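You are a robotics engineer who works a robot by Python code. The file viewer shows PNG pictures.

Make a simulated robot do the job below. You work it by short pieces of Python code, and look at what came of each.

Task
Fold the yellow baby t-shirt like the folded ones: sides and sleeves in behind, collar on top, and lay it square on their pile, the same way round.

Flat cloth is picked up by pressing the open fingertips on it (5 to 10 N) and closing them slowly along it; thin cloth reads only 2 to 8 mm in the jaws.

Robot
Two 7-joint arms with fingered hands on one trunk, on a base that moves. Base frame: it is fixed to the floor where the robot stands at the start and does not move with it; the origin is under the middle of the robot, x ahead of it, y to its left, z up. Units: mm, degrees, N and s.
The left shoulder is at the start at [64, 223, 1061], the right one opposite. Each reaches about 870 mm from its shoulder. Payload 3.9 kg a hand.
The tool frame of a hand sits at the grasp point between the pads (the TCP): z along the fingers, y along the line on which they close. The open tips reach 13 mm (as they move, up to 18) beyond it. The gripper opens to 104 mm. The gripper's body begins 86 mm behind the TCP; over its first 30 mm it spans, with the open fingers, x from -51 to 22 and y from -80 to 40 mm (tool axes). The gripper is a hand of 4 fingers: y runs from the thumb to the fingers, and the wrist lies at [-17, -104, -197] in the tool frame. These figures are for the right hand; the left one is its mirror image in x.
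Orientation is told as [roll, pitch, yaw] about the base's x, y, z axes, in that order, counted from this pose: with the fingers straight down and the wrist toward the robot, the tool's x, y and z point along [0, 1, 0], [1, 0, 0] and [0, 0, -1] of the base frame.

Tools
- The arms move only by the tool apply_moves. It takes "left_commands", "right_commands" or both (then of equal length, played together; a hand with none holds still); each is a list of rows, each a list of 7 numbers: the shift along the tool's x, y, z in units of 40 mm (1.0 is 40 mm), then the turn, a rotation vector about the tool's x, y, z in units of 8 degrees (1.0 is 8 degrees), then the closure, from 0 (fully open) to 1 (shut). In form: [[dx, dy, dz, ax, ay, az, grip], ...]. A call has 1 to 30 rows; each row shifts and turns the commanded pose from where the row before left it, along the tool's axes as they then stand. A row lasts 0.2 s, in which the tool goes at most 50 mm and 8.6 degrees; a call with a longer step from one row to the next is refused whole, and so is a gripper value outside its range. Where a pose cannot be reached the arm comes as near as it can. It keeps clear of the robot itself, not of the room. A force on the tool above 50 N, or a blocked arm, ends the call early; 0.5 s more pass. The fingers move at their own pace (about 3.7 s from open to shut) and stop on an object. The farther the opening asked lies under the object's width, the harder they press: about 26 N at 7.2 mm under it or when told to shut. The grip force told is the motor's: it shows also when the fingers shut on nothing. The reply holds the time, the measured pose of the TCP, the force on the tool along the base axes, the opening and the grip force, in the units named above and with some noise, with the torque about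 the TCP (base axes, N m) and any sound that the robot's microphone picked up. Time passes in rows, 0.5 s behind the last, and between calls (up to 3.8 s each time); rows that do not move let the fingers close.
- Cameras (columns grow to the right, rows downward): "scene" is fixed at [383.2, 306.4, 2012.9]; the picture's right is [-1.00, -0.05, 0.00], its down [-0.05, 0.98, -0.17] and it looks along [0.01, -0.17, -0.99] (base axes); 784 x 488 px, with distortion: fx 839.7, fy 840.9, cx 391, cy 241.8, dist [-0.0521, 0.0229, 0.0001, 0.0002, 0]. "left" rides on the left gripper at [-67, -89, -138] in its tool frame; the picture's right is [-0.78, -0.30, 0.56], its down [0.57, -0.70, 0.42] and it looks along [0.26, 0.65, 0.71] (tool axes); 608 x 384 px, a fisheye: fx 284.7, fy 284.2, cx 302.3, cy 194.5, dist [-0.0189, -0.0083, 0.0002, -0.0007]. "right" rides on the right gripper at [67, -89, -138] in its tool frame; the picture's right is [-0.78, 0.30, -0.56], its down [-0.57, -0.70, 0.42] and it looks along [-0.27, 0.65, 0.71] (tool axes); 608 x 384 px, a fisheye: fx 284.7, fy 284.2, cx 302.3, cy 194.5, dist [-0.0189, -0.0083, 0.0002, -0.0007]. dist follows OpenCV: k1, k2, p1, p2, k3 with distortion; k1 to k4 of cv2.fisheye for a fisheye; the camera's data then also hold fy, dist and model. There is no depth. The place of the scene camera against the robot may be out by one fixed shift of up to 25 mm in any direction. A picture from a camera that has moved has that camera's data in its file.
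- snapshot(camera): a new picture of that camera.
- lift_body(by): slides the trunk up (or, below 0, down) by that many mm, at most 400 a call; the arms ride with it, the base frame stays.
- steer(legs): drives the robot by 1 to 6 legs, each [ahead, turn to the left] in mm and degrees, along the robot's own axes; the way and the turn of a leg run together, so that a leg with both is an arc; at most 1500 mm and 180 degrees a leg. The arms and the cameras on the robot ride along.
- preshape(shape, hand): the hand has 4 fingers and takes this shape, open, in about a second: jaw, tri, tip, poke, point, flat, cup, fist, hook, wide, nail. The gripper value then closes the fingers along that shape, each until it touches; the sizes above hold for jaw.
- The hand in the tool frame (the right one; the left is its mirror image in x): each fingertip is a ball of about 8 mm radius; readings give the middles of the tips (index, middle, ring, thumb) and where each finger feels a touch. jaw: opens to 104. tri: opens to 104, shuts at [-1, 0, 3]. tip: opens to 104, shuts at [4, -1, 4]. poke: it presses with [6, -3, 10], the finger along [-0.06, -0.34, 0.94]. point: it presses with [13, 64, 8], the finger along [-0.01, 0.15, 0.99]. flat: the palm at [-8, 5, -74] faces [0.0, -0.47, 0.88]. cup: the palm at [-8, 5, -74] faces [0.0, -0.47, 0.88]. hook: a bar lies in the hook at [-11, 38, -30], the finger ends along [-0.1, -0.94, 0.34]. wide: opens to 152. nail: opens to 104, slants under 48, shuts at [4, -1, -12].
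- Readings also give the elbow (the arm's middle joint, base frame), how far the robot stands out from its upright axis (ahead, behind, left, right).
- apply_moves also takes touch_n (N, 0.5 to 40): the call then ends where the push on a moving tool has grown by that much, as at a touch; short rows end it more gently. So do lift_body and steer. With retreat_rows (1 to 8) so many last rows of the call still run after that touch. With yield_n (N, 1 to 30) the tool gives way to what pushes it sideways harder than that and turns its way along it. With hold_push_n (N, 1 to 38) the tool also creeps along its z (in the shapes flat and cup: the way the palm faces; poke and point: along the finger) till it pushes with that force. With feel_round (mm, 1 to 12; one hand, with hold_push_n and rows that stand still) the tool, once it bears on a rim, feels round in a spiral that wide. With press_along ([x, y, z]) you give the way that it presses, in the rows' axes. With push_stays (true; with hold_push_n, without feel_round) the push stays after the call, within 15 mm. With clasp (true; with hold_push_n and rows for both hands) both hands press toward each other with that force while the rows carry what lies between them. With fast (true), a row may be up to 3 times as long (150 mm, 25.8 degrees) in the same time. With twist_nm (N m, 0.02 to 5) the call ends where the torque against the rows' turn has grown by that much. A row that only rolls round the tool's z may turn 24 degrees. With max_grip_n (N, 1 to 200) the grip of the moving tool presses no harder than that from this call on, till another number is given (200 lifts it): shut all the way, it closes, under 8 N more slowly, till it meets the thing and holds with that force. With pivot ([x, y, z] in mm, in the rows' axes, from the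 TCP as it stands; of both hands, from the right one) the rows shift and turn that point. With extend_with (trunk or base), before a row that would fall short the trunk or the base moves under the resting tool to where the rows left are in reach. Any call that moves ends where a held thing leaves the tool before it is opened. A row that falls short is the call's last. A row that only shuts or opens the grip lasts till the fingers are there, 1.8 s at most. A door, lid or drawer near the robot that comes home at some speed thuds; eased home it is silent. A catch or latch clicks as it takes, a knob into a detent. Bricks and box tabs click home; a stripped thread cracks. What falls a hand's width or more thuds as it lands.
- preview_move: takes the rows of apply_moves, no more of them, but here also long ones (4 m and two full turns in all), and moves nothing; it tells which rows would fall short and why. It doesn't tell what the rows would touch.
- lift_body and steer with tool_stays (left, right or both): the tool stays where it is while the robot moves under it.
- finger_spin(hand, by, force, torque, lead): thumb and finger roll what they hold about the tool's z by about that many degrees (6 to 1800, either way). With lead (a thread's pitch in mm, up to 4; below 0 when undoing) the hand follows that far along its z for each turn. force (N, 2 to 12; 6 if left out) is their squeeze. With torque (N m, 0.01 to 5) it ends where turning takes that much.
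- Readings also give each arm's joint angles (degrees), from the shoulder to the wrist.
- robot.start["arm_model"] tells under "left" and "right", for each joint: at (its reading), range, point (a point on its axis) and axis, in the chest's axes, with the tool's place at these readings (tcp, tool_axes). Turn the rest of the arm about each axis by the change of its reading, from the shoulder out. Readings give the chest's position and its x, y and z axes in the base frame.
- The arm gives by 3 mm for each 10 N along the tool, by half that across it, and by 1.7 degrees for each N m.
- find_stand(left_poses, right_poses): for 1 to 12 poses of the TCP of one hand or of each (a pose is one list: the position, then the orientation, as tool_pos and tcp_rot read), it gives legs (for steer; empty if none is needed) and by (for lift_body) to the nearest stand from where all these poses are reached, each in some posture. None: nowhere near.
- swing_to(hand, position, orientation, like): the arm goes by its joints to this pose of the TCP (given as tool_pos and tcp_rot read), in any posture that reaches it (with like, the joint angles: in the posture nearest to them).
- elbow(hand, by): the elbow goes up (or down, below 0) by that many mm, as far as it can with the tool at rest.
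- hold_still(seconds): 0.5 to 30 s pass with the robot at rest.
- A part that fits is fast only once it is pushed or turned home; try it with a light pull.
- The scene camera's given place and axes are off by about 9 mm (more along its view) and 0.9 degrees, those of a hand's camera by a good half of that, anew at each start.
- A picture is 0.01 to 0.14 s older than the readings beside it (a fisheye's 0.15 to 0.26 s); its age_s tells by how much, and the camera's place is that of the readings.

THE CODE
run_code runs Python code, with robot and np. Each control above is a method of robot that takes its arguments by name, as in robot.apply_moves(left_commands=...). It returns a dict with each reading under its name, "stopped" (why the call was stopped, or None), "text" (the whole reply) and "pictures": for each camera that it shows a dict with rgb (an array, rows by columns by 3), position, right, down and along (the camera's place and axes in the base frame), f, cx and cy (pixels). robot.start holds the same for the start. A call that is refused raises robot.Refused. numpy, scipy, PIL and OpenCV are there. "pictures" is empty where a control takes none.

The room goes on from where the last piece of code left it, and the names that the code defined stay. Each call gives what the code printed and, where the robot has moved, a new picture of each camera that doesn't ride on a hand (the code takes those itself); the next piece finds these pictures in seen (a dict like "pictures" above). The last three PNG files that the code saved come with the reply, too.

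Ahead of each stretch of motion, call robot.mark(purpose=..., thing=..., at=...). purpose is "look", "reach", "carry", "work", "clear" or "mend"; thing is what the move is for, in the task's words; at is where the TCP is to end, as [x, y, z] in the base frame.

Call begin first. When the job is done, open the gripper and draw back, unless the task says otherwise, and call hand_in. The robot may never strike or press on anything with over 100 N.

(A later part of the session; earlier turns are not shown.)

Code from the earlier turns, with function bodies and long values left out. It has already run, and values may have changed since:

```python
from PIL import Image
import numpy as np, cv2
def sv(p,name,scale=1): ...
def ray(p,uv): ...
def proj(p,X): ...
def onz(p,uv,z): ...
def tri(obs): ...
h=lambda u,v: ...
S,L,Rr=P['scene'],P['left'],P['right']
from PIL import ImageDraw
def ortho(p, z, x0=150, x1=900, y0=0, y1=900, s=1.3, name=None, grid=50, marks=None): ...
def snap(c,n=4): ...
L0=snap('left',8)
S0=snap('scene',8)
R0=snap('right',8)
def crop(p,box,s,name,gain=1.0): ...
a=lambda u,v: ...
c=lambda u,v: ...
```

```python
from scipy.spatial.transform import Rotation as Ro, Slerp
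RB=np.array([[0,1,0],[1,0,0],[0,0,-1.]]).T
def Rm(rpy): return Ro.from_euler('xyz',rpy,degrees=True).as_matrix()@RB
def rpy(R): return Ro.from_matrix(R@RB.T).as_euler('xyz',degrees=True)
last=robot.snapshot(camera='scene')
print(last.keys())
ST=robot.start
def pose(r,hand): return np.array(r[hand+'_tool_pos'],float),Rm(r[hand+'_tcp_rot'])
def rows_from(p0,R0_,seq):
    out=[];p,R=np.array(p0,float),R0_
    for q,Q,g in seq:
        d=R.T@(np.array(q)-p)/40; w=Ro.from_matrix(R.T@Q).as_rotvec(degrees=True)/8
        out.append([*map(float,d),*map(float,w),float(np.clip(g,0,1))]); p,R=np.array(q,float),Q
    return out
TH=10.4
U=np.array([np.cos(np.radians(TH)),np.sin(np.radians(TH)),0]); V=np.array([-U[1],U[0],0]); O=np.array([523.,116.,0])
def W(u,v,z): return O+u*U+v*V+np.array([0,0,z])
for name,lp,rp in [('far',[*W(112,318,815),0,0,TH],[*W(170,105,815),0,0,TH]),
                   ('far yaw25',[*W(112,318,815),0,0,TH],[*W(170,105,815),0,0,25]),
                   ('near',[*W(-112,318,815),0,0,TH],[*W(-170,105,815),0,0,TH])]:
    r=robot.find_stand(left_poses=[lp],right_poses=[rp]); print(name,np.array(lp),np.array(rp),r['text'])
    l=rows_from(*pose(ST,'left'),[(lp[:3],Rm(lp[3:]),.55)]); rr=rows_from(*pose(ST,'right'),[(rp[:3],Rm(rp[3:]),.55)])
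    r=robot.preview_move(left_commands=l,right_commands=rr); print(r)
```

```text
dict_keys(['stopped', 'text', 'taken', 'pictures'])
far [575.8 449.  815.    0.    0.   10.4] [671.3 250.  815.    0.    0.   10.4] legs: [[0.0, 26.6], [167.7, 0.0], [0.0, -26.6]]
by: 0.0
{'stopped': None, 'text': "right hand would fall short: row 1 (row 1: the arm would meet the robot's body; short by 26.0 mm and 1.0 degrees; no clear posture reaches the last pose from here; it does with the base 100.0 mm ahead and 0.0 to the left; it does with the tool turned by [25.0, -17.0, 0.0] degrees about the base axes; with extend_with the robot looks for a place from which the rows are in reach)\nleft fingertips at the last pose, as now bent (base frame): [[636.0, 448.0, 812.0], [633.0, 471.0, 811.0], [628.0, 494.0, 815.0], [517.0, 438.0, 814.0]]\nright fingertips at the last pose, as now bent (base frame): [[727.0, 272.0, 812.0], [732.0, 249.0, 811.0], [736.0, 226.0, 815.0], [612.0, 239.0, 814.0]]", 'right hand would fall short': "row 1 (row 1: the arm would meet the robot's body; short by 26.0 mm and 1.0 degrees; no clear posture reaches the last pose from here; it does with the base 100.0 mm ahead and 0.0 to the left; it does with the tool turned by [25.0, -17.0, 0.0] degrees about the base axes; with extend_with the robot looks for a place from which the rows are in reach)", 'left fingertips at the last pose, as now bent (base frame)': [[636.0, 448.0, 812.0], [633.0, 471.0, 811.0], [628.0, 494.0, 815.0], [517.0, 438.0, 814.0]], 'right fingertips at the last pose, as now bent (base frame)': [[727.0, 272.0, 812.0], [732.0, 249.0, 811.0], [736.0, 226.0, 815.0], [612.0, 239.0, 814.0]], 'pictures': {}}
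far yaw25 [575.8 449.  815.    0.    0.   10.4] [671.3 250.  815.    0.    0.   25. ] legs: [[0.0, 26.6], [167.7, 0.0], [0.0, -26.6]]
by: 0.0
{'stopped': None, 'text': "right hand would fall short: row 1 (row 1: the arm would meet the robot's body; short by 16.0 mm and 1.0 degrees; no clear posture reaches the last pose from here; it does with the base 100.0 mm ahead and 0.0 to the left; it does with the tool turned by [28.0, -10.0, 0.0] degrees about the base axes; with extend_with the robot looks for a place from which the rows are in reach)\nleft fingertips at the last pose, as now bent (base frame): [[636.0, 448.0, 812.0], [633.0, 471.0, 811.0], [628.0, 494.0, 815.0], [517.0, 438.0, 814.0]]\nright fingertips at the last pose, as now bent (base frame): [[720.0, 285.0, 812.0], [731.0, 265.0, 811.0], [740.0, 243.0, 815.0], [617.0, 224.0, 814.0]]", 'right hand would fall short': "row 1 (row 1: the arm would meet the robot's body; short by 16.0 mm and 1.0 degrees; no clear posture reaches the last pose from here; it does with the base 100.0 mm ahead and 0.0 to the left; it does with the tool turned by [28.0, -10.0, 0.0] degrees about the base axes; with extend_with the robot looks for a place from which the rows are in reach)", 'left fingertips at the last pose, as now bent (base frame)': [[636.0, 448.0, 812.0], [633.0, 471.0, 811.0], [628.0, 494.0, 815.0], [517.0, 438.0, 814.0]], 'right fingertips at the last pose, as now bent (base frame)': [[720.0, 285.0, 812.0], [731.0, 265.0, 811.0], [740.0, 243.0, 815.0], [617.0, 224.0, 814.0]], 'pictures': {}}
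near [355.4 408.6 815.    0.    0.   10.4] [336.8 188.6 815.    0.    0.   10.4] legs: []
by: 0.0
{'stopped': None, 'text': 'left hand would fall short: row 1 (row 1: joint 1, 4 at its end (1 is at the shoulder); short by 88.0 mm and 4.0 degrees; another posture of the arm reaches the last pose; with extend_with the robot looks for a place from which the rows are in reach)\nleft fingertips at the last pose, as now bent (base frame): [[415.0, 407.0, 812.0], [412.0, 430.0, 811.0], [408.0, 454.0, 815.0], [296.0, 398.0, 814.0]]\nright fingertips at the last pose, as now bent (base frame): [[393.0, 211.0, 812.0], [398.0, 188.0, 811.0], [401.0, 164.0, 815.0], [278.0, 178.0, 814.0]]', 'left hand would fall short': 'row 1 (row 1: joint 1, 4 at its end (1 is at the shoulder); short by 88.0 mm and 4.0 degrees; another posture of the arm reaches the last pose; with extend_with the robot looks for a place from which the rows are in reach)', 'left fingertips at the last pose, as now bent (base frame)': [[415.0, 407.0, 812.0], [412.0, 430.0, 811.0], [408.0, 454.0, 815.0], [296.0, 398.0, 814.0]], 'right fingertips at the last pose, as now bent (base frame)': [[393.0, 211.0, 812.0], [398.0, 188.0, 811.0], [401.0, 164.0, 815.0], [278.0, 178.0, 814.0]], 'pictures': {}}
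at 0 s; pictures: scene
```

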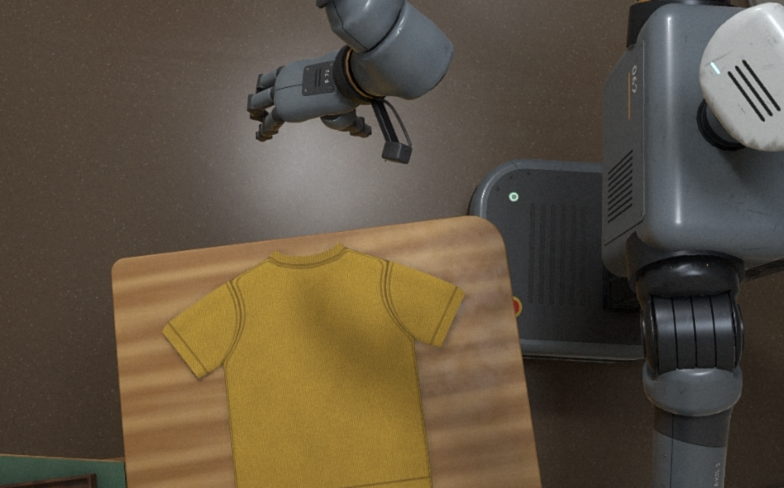

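```python
AM=robot.start['arm_model']
def fk(hand,q):
    m=AM[hand]; dq=np.radians(np.array(q)-np.array(m['at']))
    R=np.eye(3); t=np.zeros(3); pts=[]; axs=[]
    for i in range(7):
        p=np.array(m['point'][i]); a=np.array(m['axis'][i]); a=a/np.linalg.norm(a)
        pts.append(R@p+t); axs.append(R@a)
        Ri=Ro.from_rotvec(a*dq[i]).as_matrix()
        t=R@(p-Ri@p)+t; R=R@Ri
    T=np.array(m['tool_axes']).T; u_,_,vt=np.linalg.svd(T); T=u_@vt
    return R@np.array(m['tcp'])+t,R@T,np.array(pts),np.array(axs)
def ik(hand,q0,p,R,it=60):
    q=np.array(q0,float); rg=np.array(AM[hand]['range'])
    for _ in range(it):
        x,Q,pts,axs=fk(hand,q)
        e=np.r_[p-x,200*Ro.from_matrix(R@Q.T).as_rotvec()]
        if np.linalg.norm(e)<0.3: break
        J=np.r_[np.cross(axs,x-pts).T,200*axs.T]
        dq=J.T@np.linalg.solve(J@J.T+100*np.eye(6),e)
        dq=np.degrees(dq); dq*=min(1,10/np.abs(dq).max())
        q=np.clip(q+dq,rg[:,0]+2,rg[:,1]-2)
    return q,np.linalg.norm(e),pts
# base outline from the scene picture
for z in (200,250,300,350):
    print(z,np.round(onz(S0,[(560,160),(560,360),(469,210)],z)[:,:2]).tolist())
def rel(p,R,hd,lift):
    Z=Ro.from_euler('z',-hd,degrees=True).as_matrix()
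    return Z@np.array(p)-np.array([0,0,lift]),Z@R
Lp=[(W(112,318,815),[0,0,TH]),(W(30,318,830),[0,-30,TH]),(W(-112,318,815),[0,0,TH]),(W(-30,318,830),[0,20,TH]),(W(0,35,815),[0,0,TH-90]),(W(0,320,840),[0,-30,TH-90]),(W(0,200,830),[0,0,TH-90]),(W(20,450,1040),[0,0,TH]),(W(160,450,870),[0,0,TH])]
Rp=[(W(170,105,815),[0,0,TH]),(W(-35,105,830),[0,-30,TH]),(W(-170,105,815),[0,0,TH]),(W(35,105,830),[0,20,TH])]
for hd in (0,12,20,28):
  for lift in (0,100):
    print('== heading',hd,'lift',lift)
    for hand,PP in (('left',Lp),('right',Rp)):
        seq=[(*rel(p,Rm(o),hd,lift),.5) for p,o in PP]
        r=robot.preview_move(**{hand+'_commands':rows_from(*pose(ST,hand),seq)})
        print('  ',r['text'].split('\n')[0][:330])
```

```text
200 [[34.0, -203.0], [24.0, 238.0], [232.0, -79.0]]
250 [[43.0, -189.0], [34.0, 240.0], [236.0, -68.0]]
300 [[53.0, -175.0], [44.0, 242.0], [240.0, -57.0]]
350 [[62.0, -161.0], [54.0, 244.0], [245.0, -47.0]]
== heading 0 lift 0
   left hand would fall short: row 3, 5, 6, 7 (row 3: joint 1, 4 at its end (1 is at the shoulder); short by 35.0 mm and 7.0 degrees; another posture of the arm reaches the last pose; with extend_with the robot looks for a place from which the rows are in reach)
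   right hand would fall short: row 1 (row 1: the arm would meet the robot's body; short by 26.0 mm and 1.0 degrees; another posture of the arm reaches the last pose; with extend_with the robot looks for a place from which the rows are in reach)
== heading 0 lift 100
   every row is in reach
   right hand would fall short: row 1 (row 1: the arm is stretched; short by 47.0 mm and 1.0 degrees; another posture of the arm reaches the last pose; with extend_with the robot looks for a place from which the rows are in reach)
== heading 12 lift 0
   every row is in reach
   every row is in reach
== heading 12 lift 100
   every row is in reach
   every row is in reach
== heading 20 lift 0
   left hand would fall short: row 5 (row 5: the arm would meet the other arm; short by 6.0 mm and 2.0 degrees; another posture of the arm reaches the last pose; with extend_with the robot looks for a place from which the rows are in reach)
   every row is in reach
== heading 20 lift 100
   every row is in reach
   every row is in reach
== heading 28 lift 0
   left hand would fall short: row 5, 6 (row 5: the arm would meet the other arm; short by 93.0 mm and 30.0 degrees; another posture of the arm reaches the last pose; with extend_with the robot looks for a place from which the rows are in reach)
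   every row is in reach
== heading 28 lift 100
   every row is in reach
   every row is in reach
at 0 s; pictures: scene
```

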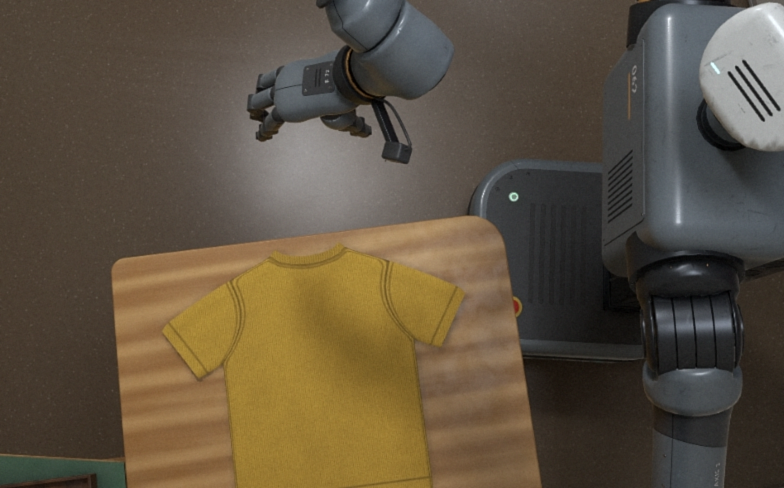

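```python
def persp(p,look,fov,name,size=(900,700),gain=1.4,up=(0,0,1)):
    a=np.array(look,float); a/=np.linalg.norm(a); r=np.cross(a,up); r/=np.linalg.norm(r); d=np.cross(a,r)
    Wd,H=size; f=Wd/2/np.tan(np.radians(fov/2))
    X,Y=np.meshgrid(np.arange(Wd)-Wd/2,np.arange(H)-H/2)
    D=a[None]*f+X.reshape(-1,1)*r+Y.reshape(-1,1)*d
    uv=proj(p,p['position']+D).astype(np.float32)
    im=cv2.remap(p['rgb'],uv[:,0].reshape(H,Wd),uv[:,1].reshape(H,Wd),cv2.INTER_CUBIC)
    Image.fromarray(np.clip(im*gain,0,255).astype(np.uint8)).save(name)
persp(L0,(0.7,0.7,-0.2),110,'a.png',(1100,900))
np.set_printoptions(precision=2,suppress=True)
d=ray(L0,[h(5,262),h(90,180),h(200,95),h(296,3)]); print(d)
n=np.linalg.svd(d)[2][-1]; w=np.cross(n,[0,0,1]); print('shelf dir',np.degrees(np.arctan2(w[1],w[0])))
print(ray(L0,[h(272,108),h(370,190),h(175,237),h(195,27)]))
print(onz(L0,[h(600,766),h(540,636)],803))
np.set_printoptions(precision=1,suppress=True)
```

```text
[[0.67 0.69 0.26]
 [0.8  0.57 0.19]
 [0.91 0.4  0.11]
 [0.98 0.2  0.08]]
shelf dir -177.2469094089096
[[ 0.94  0.35 -0.02]
 [ 0.91  0.35 -0.25]
 [ 0.82  0.58 -0.  ]
 [ 0.93  0.32  0.19]]
[[301.31 643.76 803.  ]
 [406.26 660.03 803.  ]]
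at 0 s; pictures: a.png
```

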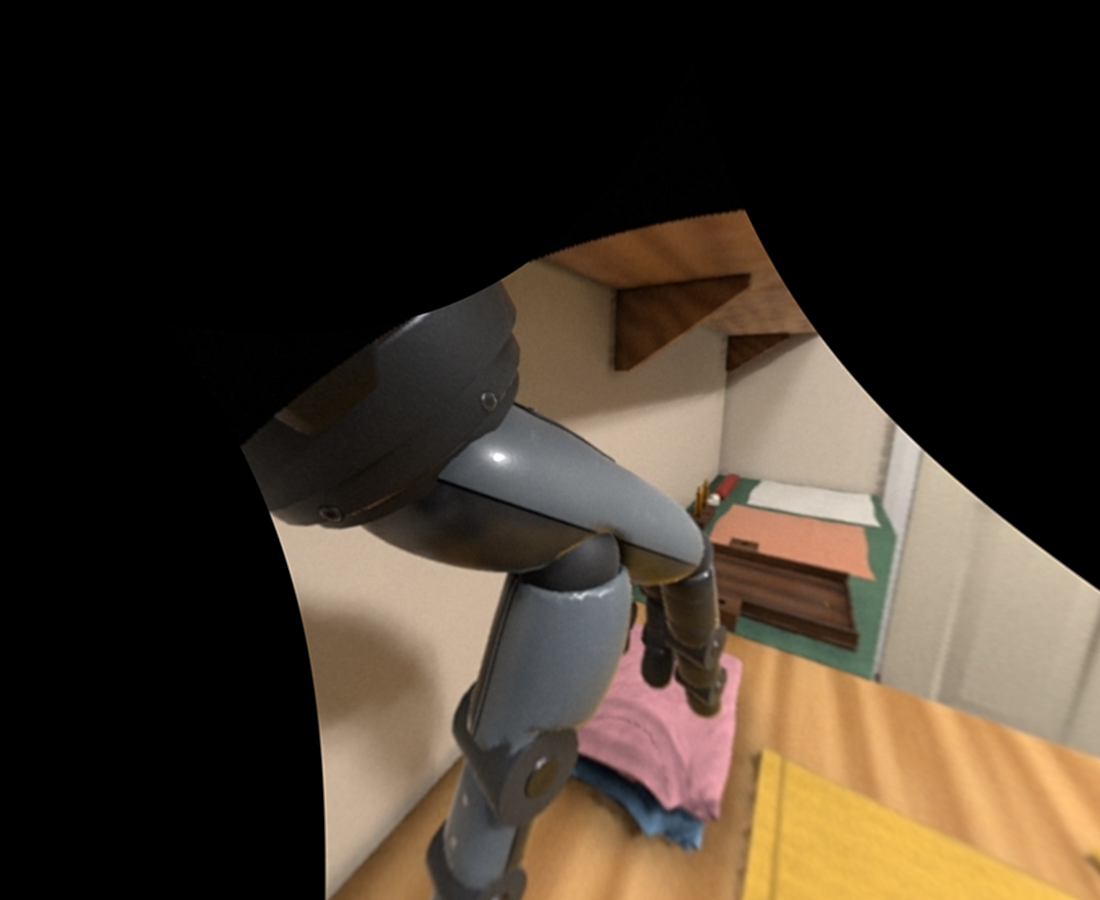

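```python
def show(r,keys=None):
    print('\n'.join(l for l in r['text'].split('\n') if not l.startswith(('chest axes','trunk travel'))))
robot.mark(purpose='reach',thing='far side and sleeve of the yellow baby t-shirt',at=[float(x) for x in W(170,105,815)])
r=robot.steer(legs=[[0,15]],tool_stays='left'); show(r)
if not r['stopped']:
    r=robot.lift_body(by=100,tool_stays='both'); show(r)
ST=r
L1=snap('left',4); R1=snap('right',4)
sv(L1,'a.png',2); sv(R1,'b.png',2)
```

```text
time: 3.3
left_tool_pos: [364.4, 487.4, 983.1]
left_tcp_rot: [0.5, 0.0, 0.0]
left_ft_force: [0.4, 0.3, -0.2]
left_wrist_torque: [-0.03, 0.04, -0.02]
left_finger_gap: 103.7
left_grasp_force: 0.1
left_shape: jaw
left_fingertips: [[-12.4, 59.3, 2.4], [11.0, 60.4, 3.8], [34.9, 60.4, 0.1], [0.2, -60.5, 0.8]]
left_joint angles: [1.2, 70.7, 27.4, 128.0, 79.2, -88.8, 15.7]
left_elbow: [-29.1, 509.0, 977.9]
right_tool_pos: [484.6, 134.7, 1043.2]
right_tcp_rot: [0.0, 0.2, 15.1]
right_ft_force: [-0.1, 0.2, 0.1]
right_wrist_torque: [-0.03, -0.01, -0.02]
right_finger_gap: 103.7
right_grasp_force: 0.0
right_shape: jaw
right_fingertips: [[11.6, 59.6, 3.0], [-10.7, 60.4, 3.9], [-35.3, 60.7, 0.0], [0.2, -60.4, 1.3]]
right_joint angles: [94.9, 50.6, -55.8, 102.2, -107.3, 96.4, -111.8]
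right_elbow: [417.1, -239.8, 1159.1]
the left wrist leant on something, up to 13 N
robot x, y, heading: [-4.8, 0.7, 14.6]
stands out: [580.0, 240.0, 580.0, 410.0]
chest position: [-0.1, 0.0, 1060.2]
time: 5.4
left_tool_pos: [364.2, 487.3, 982.7]
left_tcp_rot: [0.6, 0.0, 0.0]
left_ft_force: [-0.2, 0.0, 0.1]
left_wrist_torque: [0.0, -0.02, 0.0]
left_finger_gap: 103.7
left_grasp_force: 0.2
left_shape: jaw
left_fingertips: [[-12.4, 59.3, 2.4], [11.0, 60.4, 3.8], [34.9, 60.4, 0.1], [0.2, -60.5, 0.8]]
left_joint angles: [-8.9, 63.0, 20.7, 130.8, 67.0, -79.0, 12.1]
left_elbow: [-60.9, 486.1, 1033.9]
right_tool_pos: [484.6, 135.0, 1042.4]
right_tcp_rot: [0.1, 0.2, 15.1]
right_ft_force: [0.0, 0.2, 0.3]
right_wrist_torque: [-0.04, 0.02, -0.02]
right_finger_gap: 103.7
right_grasp_force: 0.0
right_shape: jaw
right_fingertips: [[11.6, 59.6, 3.0], [-10.7, 60.4, 3.9], [-35.3, 60.7, 0.0], [0.2, -60.4, 1.3]]
right_joint angles: [87.1, 50.5, -62.2, 109.0, -115.2, 89.5, -105.4]
right_elbow: [422.9, -249.0, 1217.0]
robot x, y, heading: [-4.8, 0.7, 14.6]
stands out: [580.0, 240.0, 560.0, 410.0]
chest position: [-0.3, 0.2, 1157.3]
at 5 s; pictures: scene, a.png, b.png
```

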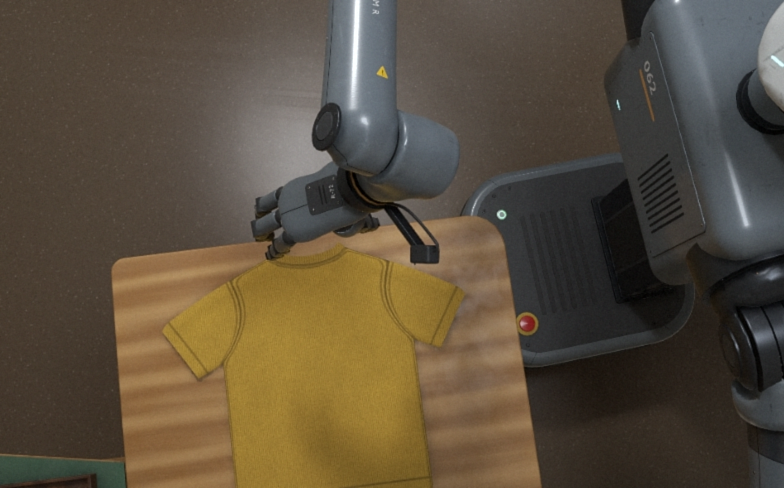

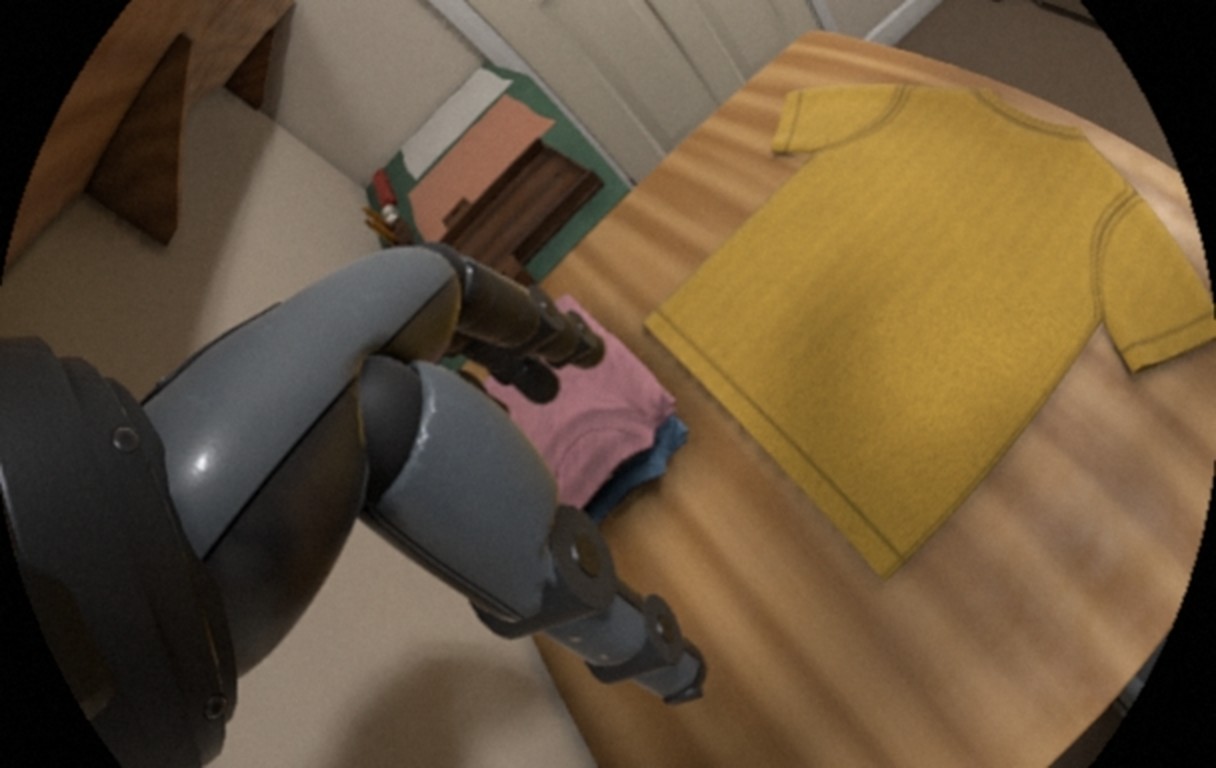

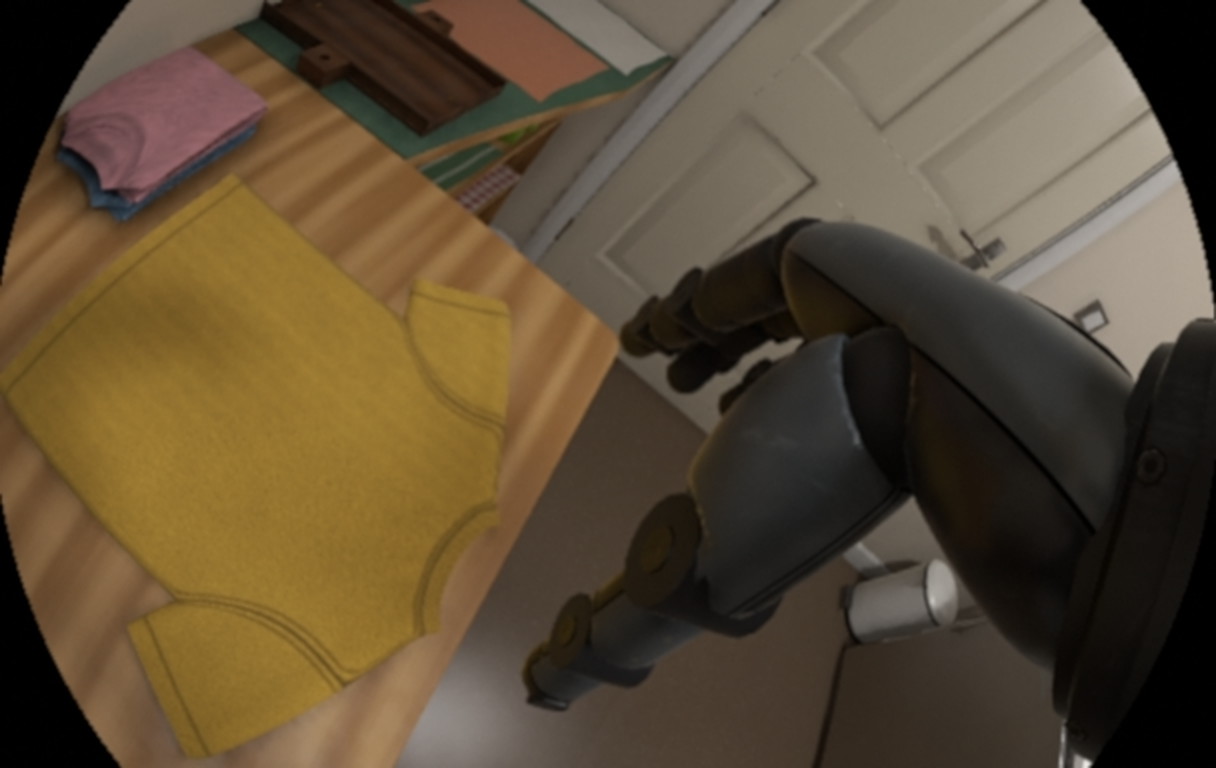

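```python
R1=snap('right',10); L1=snap('left',6)
crop(R1,(10,10,150,125),8,'a.png',1.6)
ortho(R1,845,x0=400,x1=720,y0=440,y1=720,s=3.5,name='b.png',grid=20)
ortho(R1,805,x0=270,x1=820,y0=60,y1=720,s=1.8,name='c.png',grid=50)
obs={
'far sleeve top':[(L0,h(792,90)),(R0,h(318,207)),(R1,h(511,306))],
'far sleeve bot':[(L0,h(778,151)),(R0,h(220,202)),(R1,h(416,279))],
'near sleeve bot':[(L0,h(1135,369)),(R1,h(128,627))],
'near pit':[(L0,h(1105,315)),(R1,h(175,597))],
'collar far':[(L0,h(988,88)),(R0,h(319,425)),(R1,h(497,524))],
'collar near':[(L0,h(1085,128)),(R0,h(268,543)),(R1,h(438,629))],
'far hem':[(L0,h(649,320)),(R0,h(52,156)),(R1,h(233,174))],
'near hem':[(L0,h(888,573)),(R1,h(0,377))],
'pink far right':[(L0,a(513,148)),(R1,h(266,103))],
}
for k,o in obs.items():
    X,e=tri(o); print(k,X,e,'uv',np.array([(X-O)@U,(X-O)@V]))
```

```text
far sleeve top [725.8 245.1 807.3] [0.6, 1.1, 1.3] uv [222.7  90.4]
far sleeve bot [662.2 309.8 810.4] [2.9, 1.1, 1.9] uv [171.9 165.5]
near sleeve bot [326.6 243.  813.5] [3.4, 3.4] uv [-170.2  160.4]
near pit [364.6 235.3 815.4] [1.8, 1.8] uv [-134.2  145.9]
collar far [572.5 122.2 804.6] [4.4, 2.9, 1.5] uv [49.8 -2.8]
collar near [479.7 104.6 809.1] [1.4, 1.2, 0.3] uv [-44.7  -3.4]
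far hem [581.7 482.9 816.6] [1.8, 0.3, 2.0] uv [124.  350.3]
near hem [329.8 432.1 817.6] [1.0, 1.0] uv [-133.   345.7]
pink far right [629.6 519.6 851. ] [2.2, 2.2] uv [177.7 377.7]
at 5 s; pictures: a.png, b.png, c.png
```

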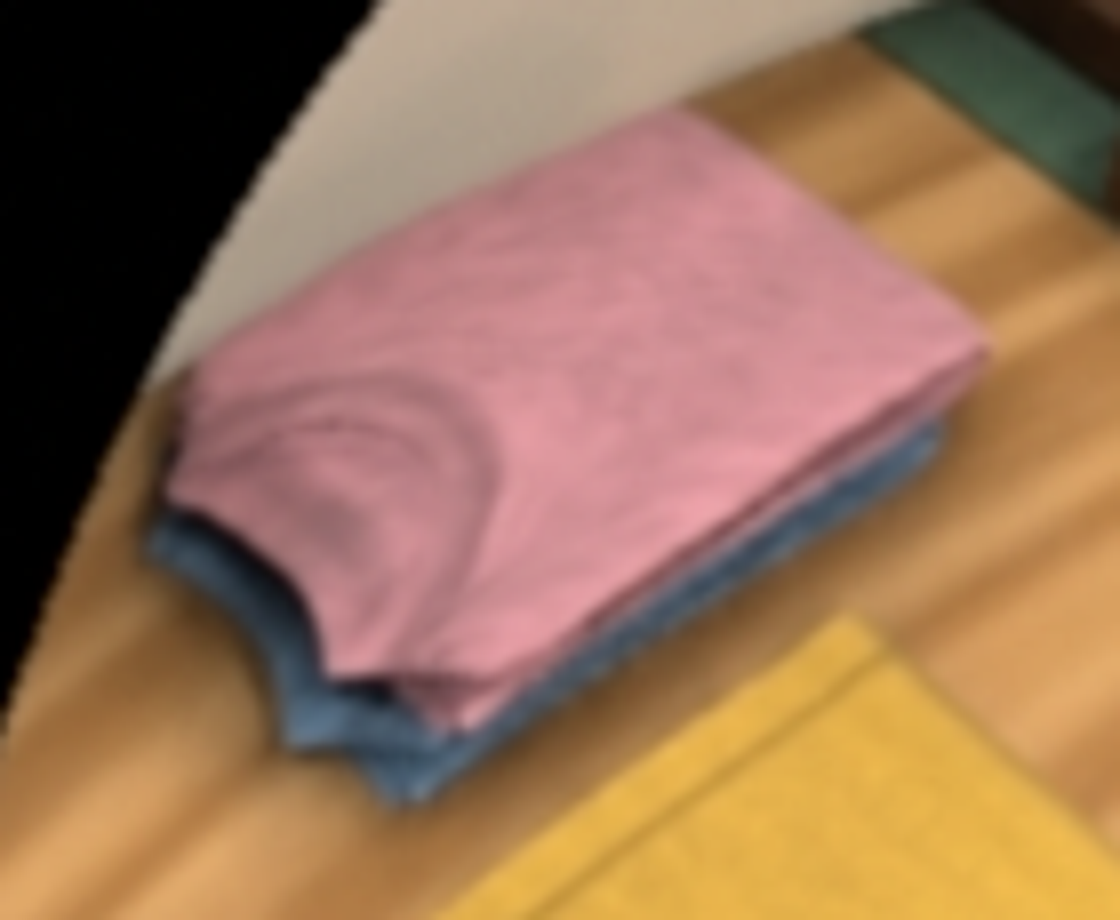

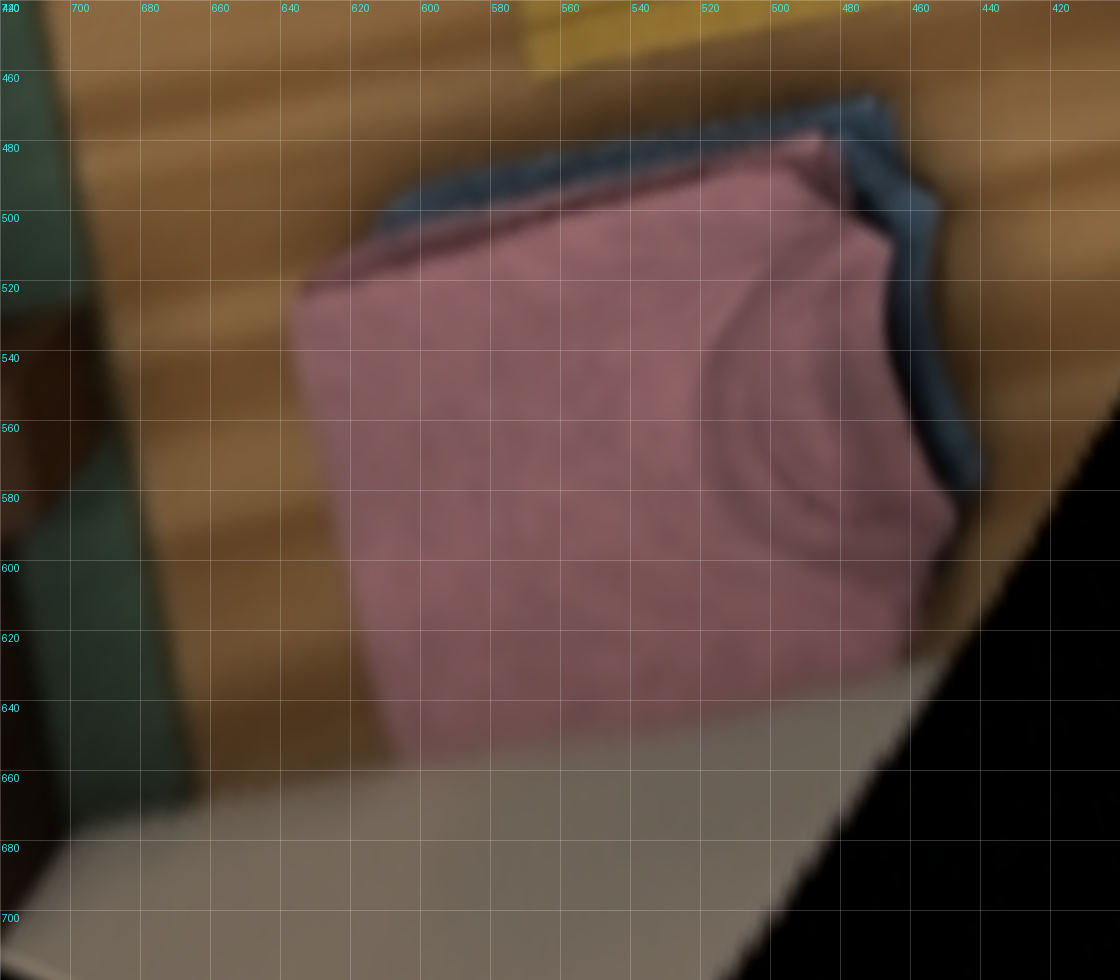

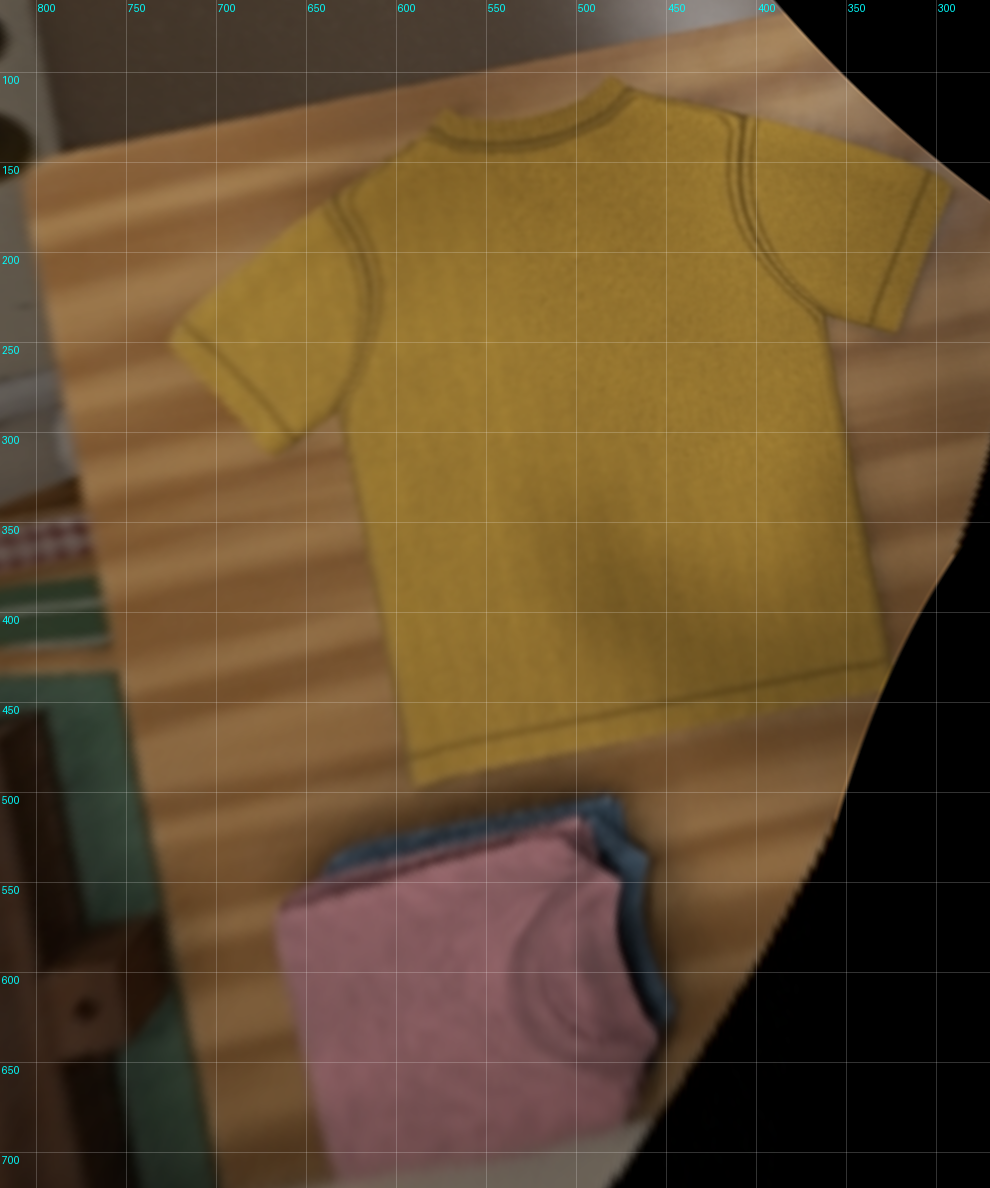

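```python
from scipy.interpolate import PchipInterpolator
GR={'left':0.0,'right':0.0}
def path(hand,wps,n,ease=True,start=None):
    # wps: list of (pos, rpy or R, grip); smooth path from the present pose, n rows
    p0,R0_=start if start else pose(ST,hand)
    Ps=[p0]+[np.array(w[0],float) for w in wps]
    Rs=[R0_]+[Rm(w[1]) if np.ndim(w[1])==1 else w[1] for w in wps]
    Gs=[GR[hand]]+[w[2] for w in wps]
    d=[max(np.linalg.norm(Ps[i+1]-Ps[i]),5*np.degrees(Ro.from_matrix(Rs[i].T@Rs[i+1]).magnitude()),1e-3) for i in range(len(wps))]
    s=np.r_[0,np.cumsum(d)]; s/=s[-1]
    t=np.arange(1,n+1)/n
    if ease: t=0.5*t+0.5*(3*t**2-2*t**3)
    t=np.clip(t,0,1)
    pp=PchipInterpolator(s,np.array(Ps))(t); rr=Slerp(s,Ro.from_matrix(np.array(Rs)))(t).as_matrix(); gg=np.interp(t,s,Gs)
    return [(pp[i],rr[i],gg[i]) for i in range(n)]
def go(left=None,right=None,preview=False,quiet=False,**kw):
    global ST
    args={}
    for hand,seq in (('left',left),('right',right)):
        if seq is not None: args[hand+'_commands']=rows_from(*pose(ST,hand),seq)
    if preview:
        r=robot.preview_move(**args); print(r['text'].split('\n')[0]); 
        for k,v in args.items():
            v=np.array(v); print(k,'max step',np.linalg.norm(v[:,:3],axis=1).max()*40,np.linalg.norm(v[:,3:6],axis=1).max()*8)
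        return r
    r=robot.apply_moves(**args,**kw); ST=r
    for hand,seq in (('left',left),('right',right)):
        if seq is not None: GR[hand]=float(seq[-1][2])
    if not quiet: show(r)
    return r
def uvz(p): p=np.array(p,float); return np.stack([(p-O)@U,(p-O)@V,p[...,2]],-1)
def tips(hand,r=None):
    r=r or ST; p,R=pose(r,hand); return p+np.array(r[hand+'_fingertips'])@R.T
def armcheck(hand,seq):
    q=ST[hand+'_joint angles']; C=np.array(ST['chest position']); A=np.array(ST['chest axes']).T
    for i,(p,R,g) in enumerate(seq):
        q,e,pts=ik(hand,q,A.T@(p-C),A.T@R)
        print(i,'tcp',p,'elbow',C+A@pts[3],'wrist',C+A@pts[5],'err %.1f'%e,q)
lp=path('left',[(W(112,322,865),[0,0,TH],.70)],10)
rp=path('right',[(W(175,106,865),[0,0,TH],.66)],10)
go(lp,rp,preview=True); armcheck('left',lp[::3]); armcheck('right',rp[::3])
```

```text
every row is in reach
left_commands max step 30.243089032606917 1.2917384850015812
right_commands max step 35.455039675046365 0.5834372139996087
0 tcp [377.7 485.1 975.2] elbow [ -51.7  489.7 1035.4] wrist [ 273.1  498.8 1171.9] err 0.0 [ -6.6  63.8  16.6 129.4  65.  -77.4  13.9]
1 tcp [443.5 474.4 938.4] elbow [   0.7  498.1 1036.3] wrist [ 338.2  482.7 1135.1] err 0.0 [  7.2  64.5  -3.2 120.8  56.1 -71.7  21.7]
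2 tcp [520.6 461.8 895.4] elbow [  72.   483.7 1017.9] wrist [ 414.9  463.9 1092. ] err 0.0 [ 22.6  56.6 -20.4 106.5  46.1 -68.6  26.8]
3 tcp [575.  452.9 865. ] elbow [ 122.4  461.4 1007.6] wrist [ 469.1  450.4 1061.5] err 0.3 [ 31.4  48.8 -28.1  93.6  40.5 -65.7  28.6]
0 tcp [ 496.8  142.5 1031. ] elbow [ 425.3 -242.2 1211.6] wrist [ 400.8   99.4 1228. ] err 0.0 [  86.5   48.9  -63.4  106.3 -116.8   88.  -106. ]
1 tcp [556.6 178.9 975.7] elbow [ 432.2 -203.5 1183.7] wrist [ 459.2  138.4 1172.6] err 0.0 [  84.    40.1  -68.    90.9 -123.1   80.5 -109.6]
2 tcp [626.6 221.7 910.8] elbow [ 428.  -141.7 1150.1] wrist [ 527.8  184.1 1107.5] err 0.0 [  81.9   26.5  -70.7   65.9 -127.5   70.2 -116.2]
3 tcp [676.  251.8 865. ] elbow [ 405.4  -74.2 1127.6] wrist [ 576.2  216.4 1061.6] err 0.1 [  81.5   11.7  -69.6   38.  -128.4   60.2 -125.7]
at 5 s; pictures: scene
```

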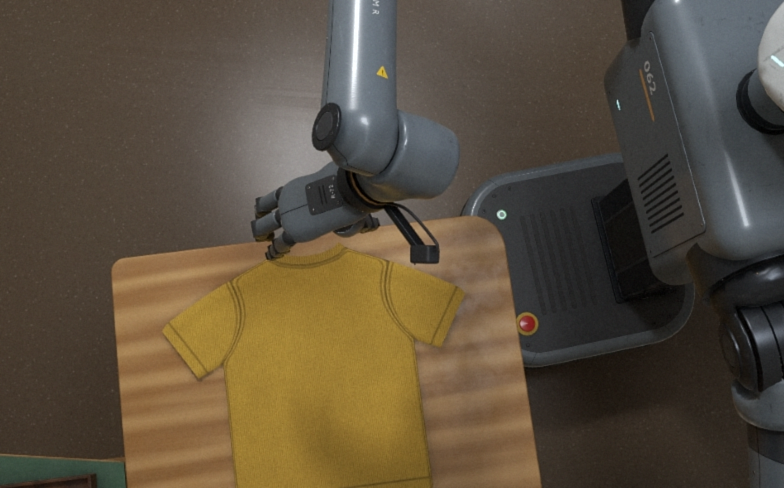

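```python
lp=path('left',[(W(112,320,865),[0,0,TH],.70)],13)
rp=path('right',[(W(175,106,865),[0,0,TH],.66)],13)
r=go(lp,rp)
L2=snap('left',6); R2=snap('right',6)
sv(L2,'a.png',2); sv(R2,'b.png',2)
print(uvz(tips('left')),uvz(tips('right')))
```

```text
time: 8.6
left_tool_pos: [575.0, 450.7, 865.8]
left_tcp_rot: [-0.1, -0.2, 10.2]
left_ft_force: [0.0, 0.1, -0.1]
left_wrist_torque: [-0.01, -0.01, -0.01]
left_finger_gap: 50.8
left_grasp_force: 0.1
left_shape: jaw
left_fingertips: [[-11.4, 56.1, 3.7], [11.0, 23.4, 4.2], [32.1, 23.6, 0.1], [0.1, -26.0, 3.0]]
left_joint angles: [30.6, 46.8, -26.0, 93.7, 39.1, -66.9, 27.3]
left_elbow: [123.0, 454.9, 1000.0]
right_tool_pos: [676.2, 250.8, 865.5]
right_tcp_rot: [-0.3, -0.1, 10.2]
right_ft_force: [-0.2, 0.0, 0.2]
right_wrist_torque: [0.0, -0.01, -0.02]
right_finger_gap: 34.2
right_grasp_force: 0.1
right_shape: jaw
right_fingertips: [[8.9, 25.6, 3.7], [-10.9, 23.8, 3.5], [-32.3, 25.8, 0.0], [-0.2, -25.9, 3.1]]
right_joint angles: [82.1, 11.9, -70.9, 38.0, -127.4, 60.2, -125.3]
right_elbow: [406.0, -74.1, 1130.1]
left joints allow a turn about the tool's z of: [90.0, -50.0]
right joints allow a turn about the tool's z of: [20.0, -30.0]
robot x, y, heading: [-4.8, 0.7, 14.6]
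stands out: [780.0, 240.0, 490.0, 290.0]
chest position: [-0.5, 0.1, 1157.3]
[[167.6 308.2 862.3]
 [135.  330.7 861.7]
 [135.3 351.8 865.7]
 [ 85.6 320.  862.7]] [[200.7 113.7 861.8]
 [198.8  93.9 862.1]
 [200.7  72.5 865.7]
 [149.1 104.8 862.4]]
at 9 s; pictures: scene, a.png, b.png
```

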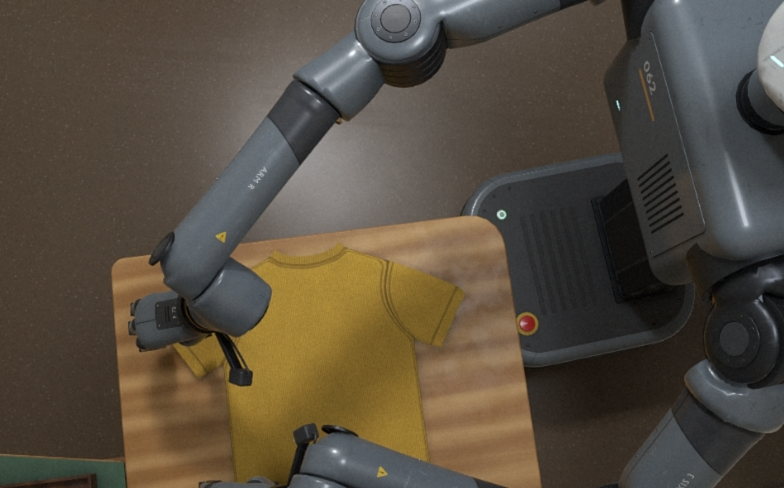

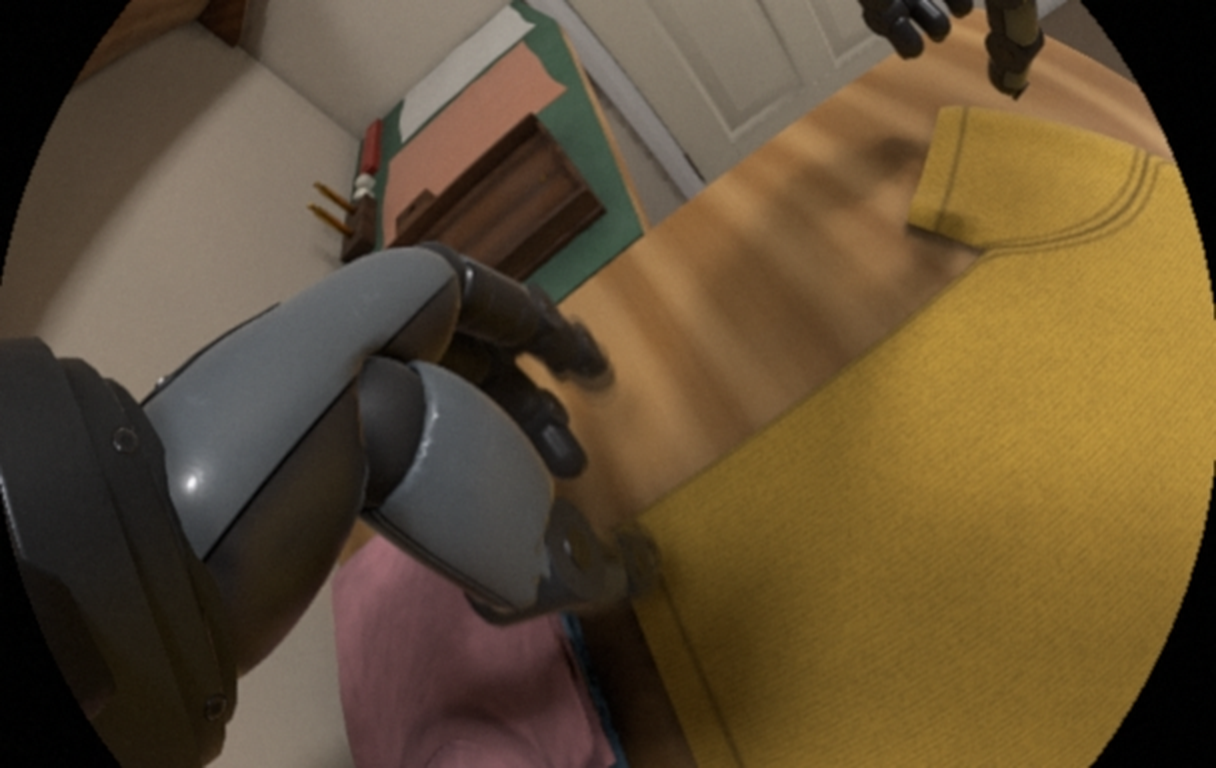

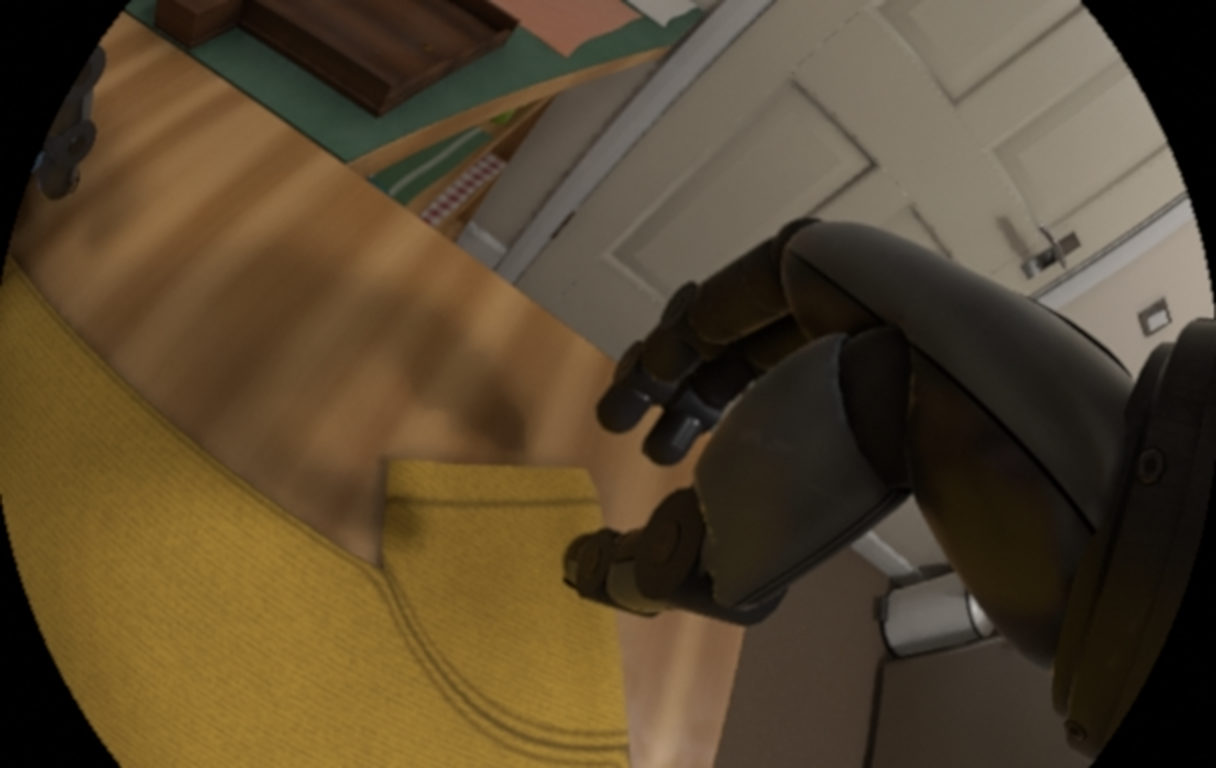

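```python
r=robot.hold_still(seconds=0.5); ST=r
for k in ('left_fingertips','left_finger_gap','right_fingertips','left_ft_force','right_ft_force'): print(k,r[k])
L2=snap('left',4); R2=snap('right',4)
sv(L2,'a.png',2)
obs={
'far sleeve top':[(L0,h(792,90)),(R1,h(511,306)),(L2,h(941,106)),(R2,h(588,468))],
'far sleeve bot':[(L0,h(778,151)),(R1,h(416,279)),(L2,h(908,222)),(R2,h(388,461))],
'far pit':[(L2,h(984,252)),(R2,h(381,567))],
'far hem':[(L0,h(649,320)),(R1,h(233,174)),(L2,h(622,527))],
}
for k,o in obs.items():
    X,e=tri(o); print(k,uvz(X),e, uvz(tri(o[-2:])[0]))
def orthouv(p,z,u0=-260,u1=260,v0=-30,v1=420,s=2.2,name=None,grid=20,marks=None,gain=1.3):
    Wd=int((u1-u0)*s); H=int((v1-v0)*s)
    us=u1-(np.arange(Wd)+.5)/s; vs=v0+(np.arange(H)+.5)/s
    A,B=np.meshgrid(us,vs)
    X=O+A.reshape(-1,1)*U+B.reshape(-1,1)*V+np.array([0,0,z])
    uv=proj(p,X).astype(np.float32)
    im=cv2.remap(p['rgb'],uv[:,0].reshape(H,Wd),uv[:,1].reshape(H,Wd),cv2.INTER_CUBIC)
    im=np.clip(im*gain,0,255).astype(np.uint8); raw=im.copy()
    im=Image.fromarray(im); d=ImageDraw.Draw(im,'RGBA')
    if grid:
        for x in range(int(np.ceil(u0/grid)*grid),int(u1)+1,grid):
            q=(u1-x)*s; d.line([q,0,q,H],fill=(255,255,255,90 if x%100==0 else 35)); d.text((q+2,2),str(x),fill=(0,255,255,255))
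        for y in range(int(np.ceil(v0/grid)*grid),int(v1)+1,grid):
            q=(y-v0)*s; d.line([0,q,Wd,q],fill=(255,255,255,90 if y%100==0 else 35)); d.text((2,q+2),str(y),fill=(0,255,255,255))
    if marks is not None:
        for m in marks:
            x,y=(u1-m[0])*s,(m[1]-v0)*s; d.ellipse([x-8*s,y-8*s,x+8*s,y+8*s],outline=(255,0,0,255))
    if name: im.save(name)
    return im
mk=list(uvz(tips('left')))+list(uvz(tips('right')))
orthouv(L2,808,u0=-100,u1=260,v0=0,v1=480,name='b.png',marks=mk); orthouv(R2,808,u0=-100,u1=260,v0=0,v1=480,name='c.png',marks=mk)
```

```text
left_fingertips [[-10.0, 24.4, 3.2], [11.6, 23.1, 4.3], [32.1, 23.6, 0.1], [0.4, -23.9, 3.5]]
left_finger_gap 31.0
right_fingertips [[8.9, 25.6, 3.7], [-10.9, 23.8, 3.5], [-32.3, 25.8, 0.0], [-0.2, -25.9, 3.1]]
left_ft_force [-0.2, 0.0, -0.1]
right_ft_force [-0.1, 0.2, 0.2]
far sleeve top [224.6  89.9 804.5] [1.6, 1.2, 1.7, 1.3] [225.6  89.1 801.3]
far sleeve bot [171.5 165.4 809.8] [2.2, 2.6, 0.1, 0.7] [170.5 166.  811.1]
far pit [137.3 149.4 806.1] [0.8, 0.8] [137.3 149.4 806.1]
far hem [128.5 347.8 811.6] [2.5, 6.2, 7.9] [ 96.9 316.8 863.3]
at 10 s; pictures: scene, a.png, b.png, c.png
```

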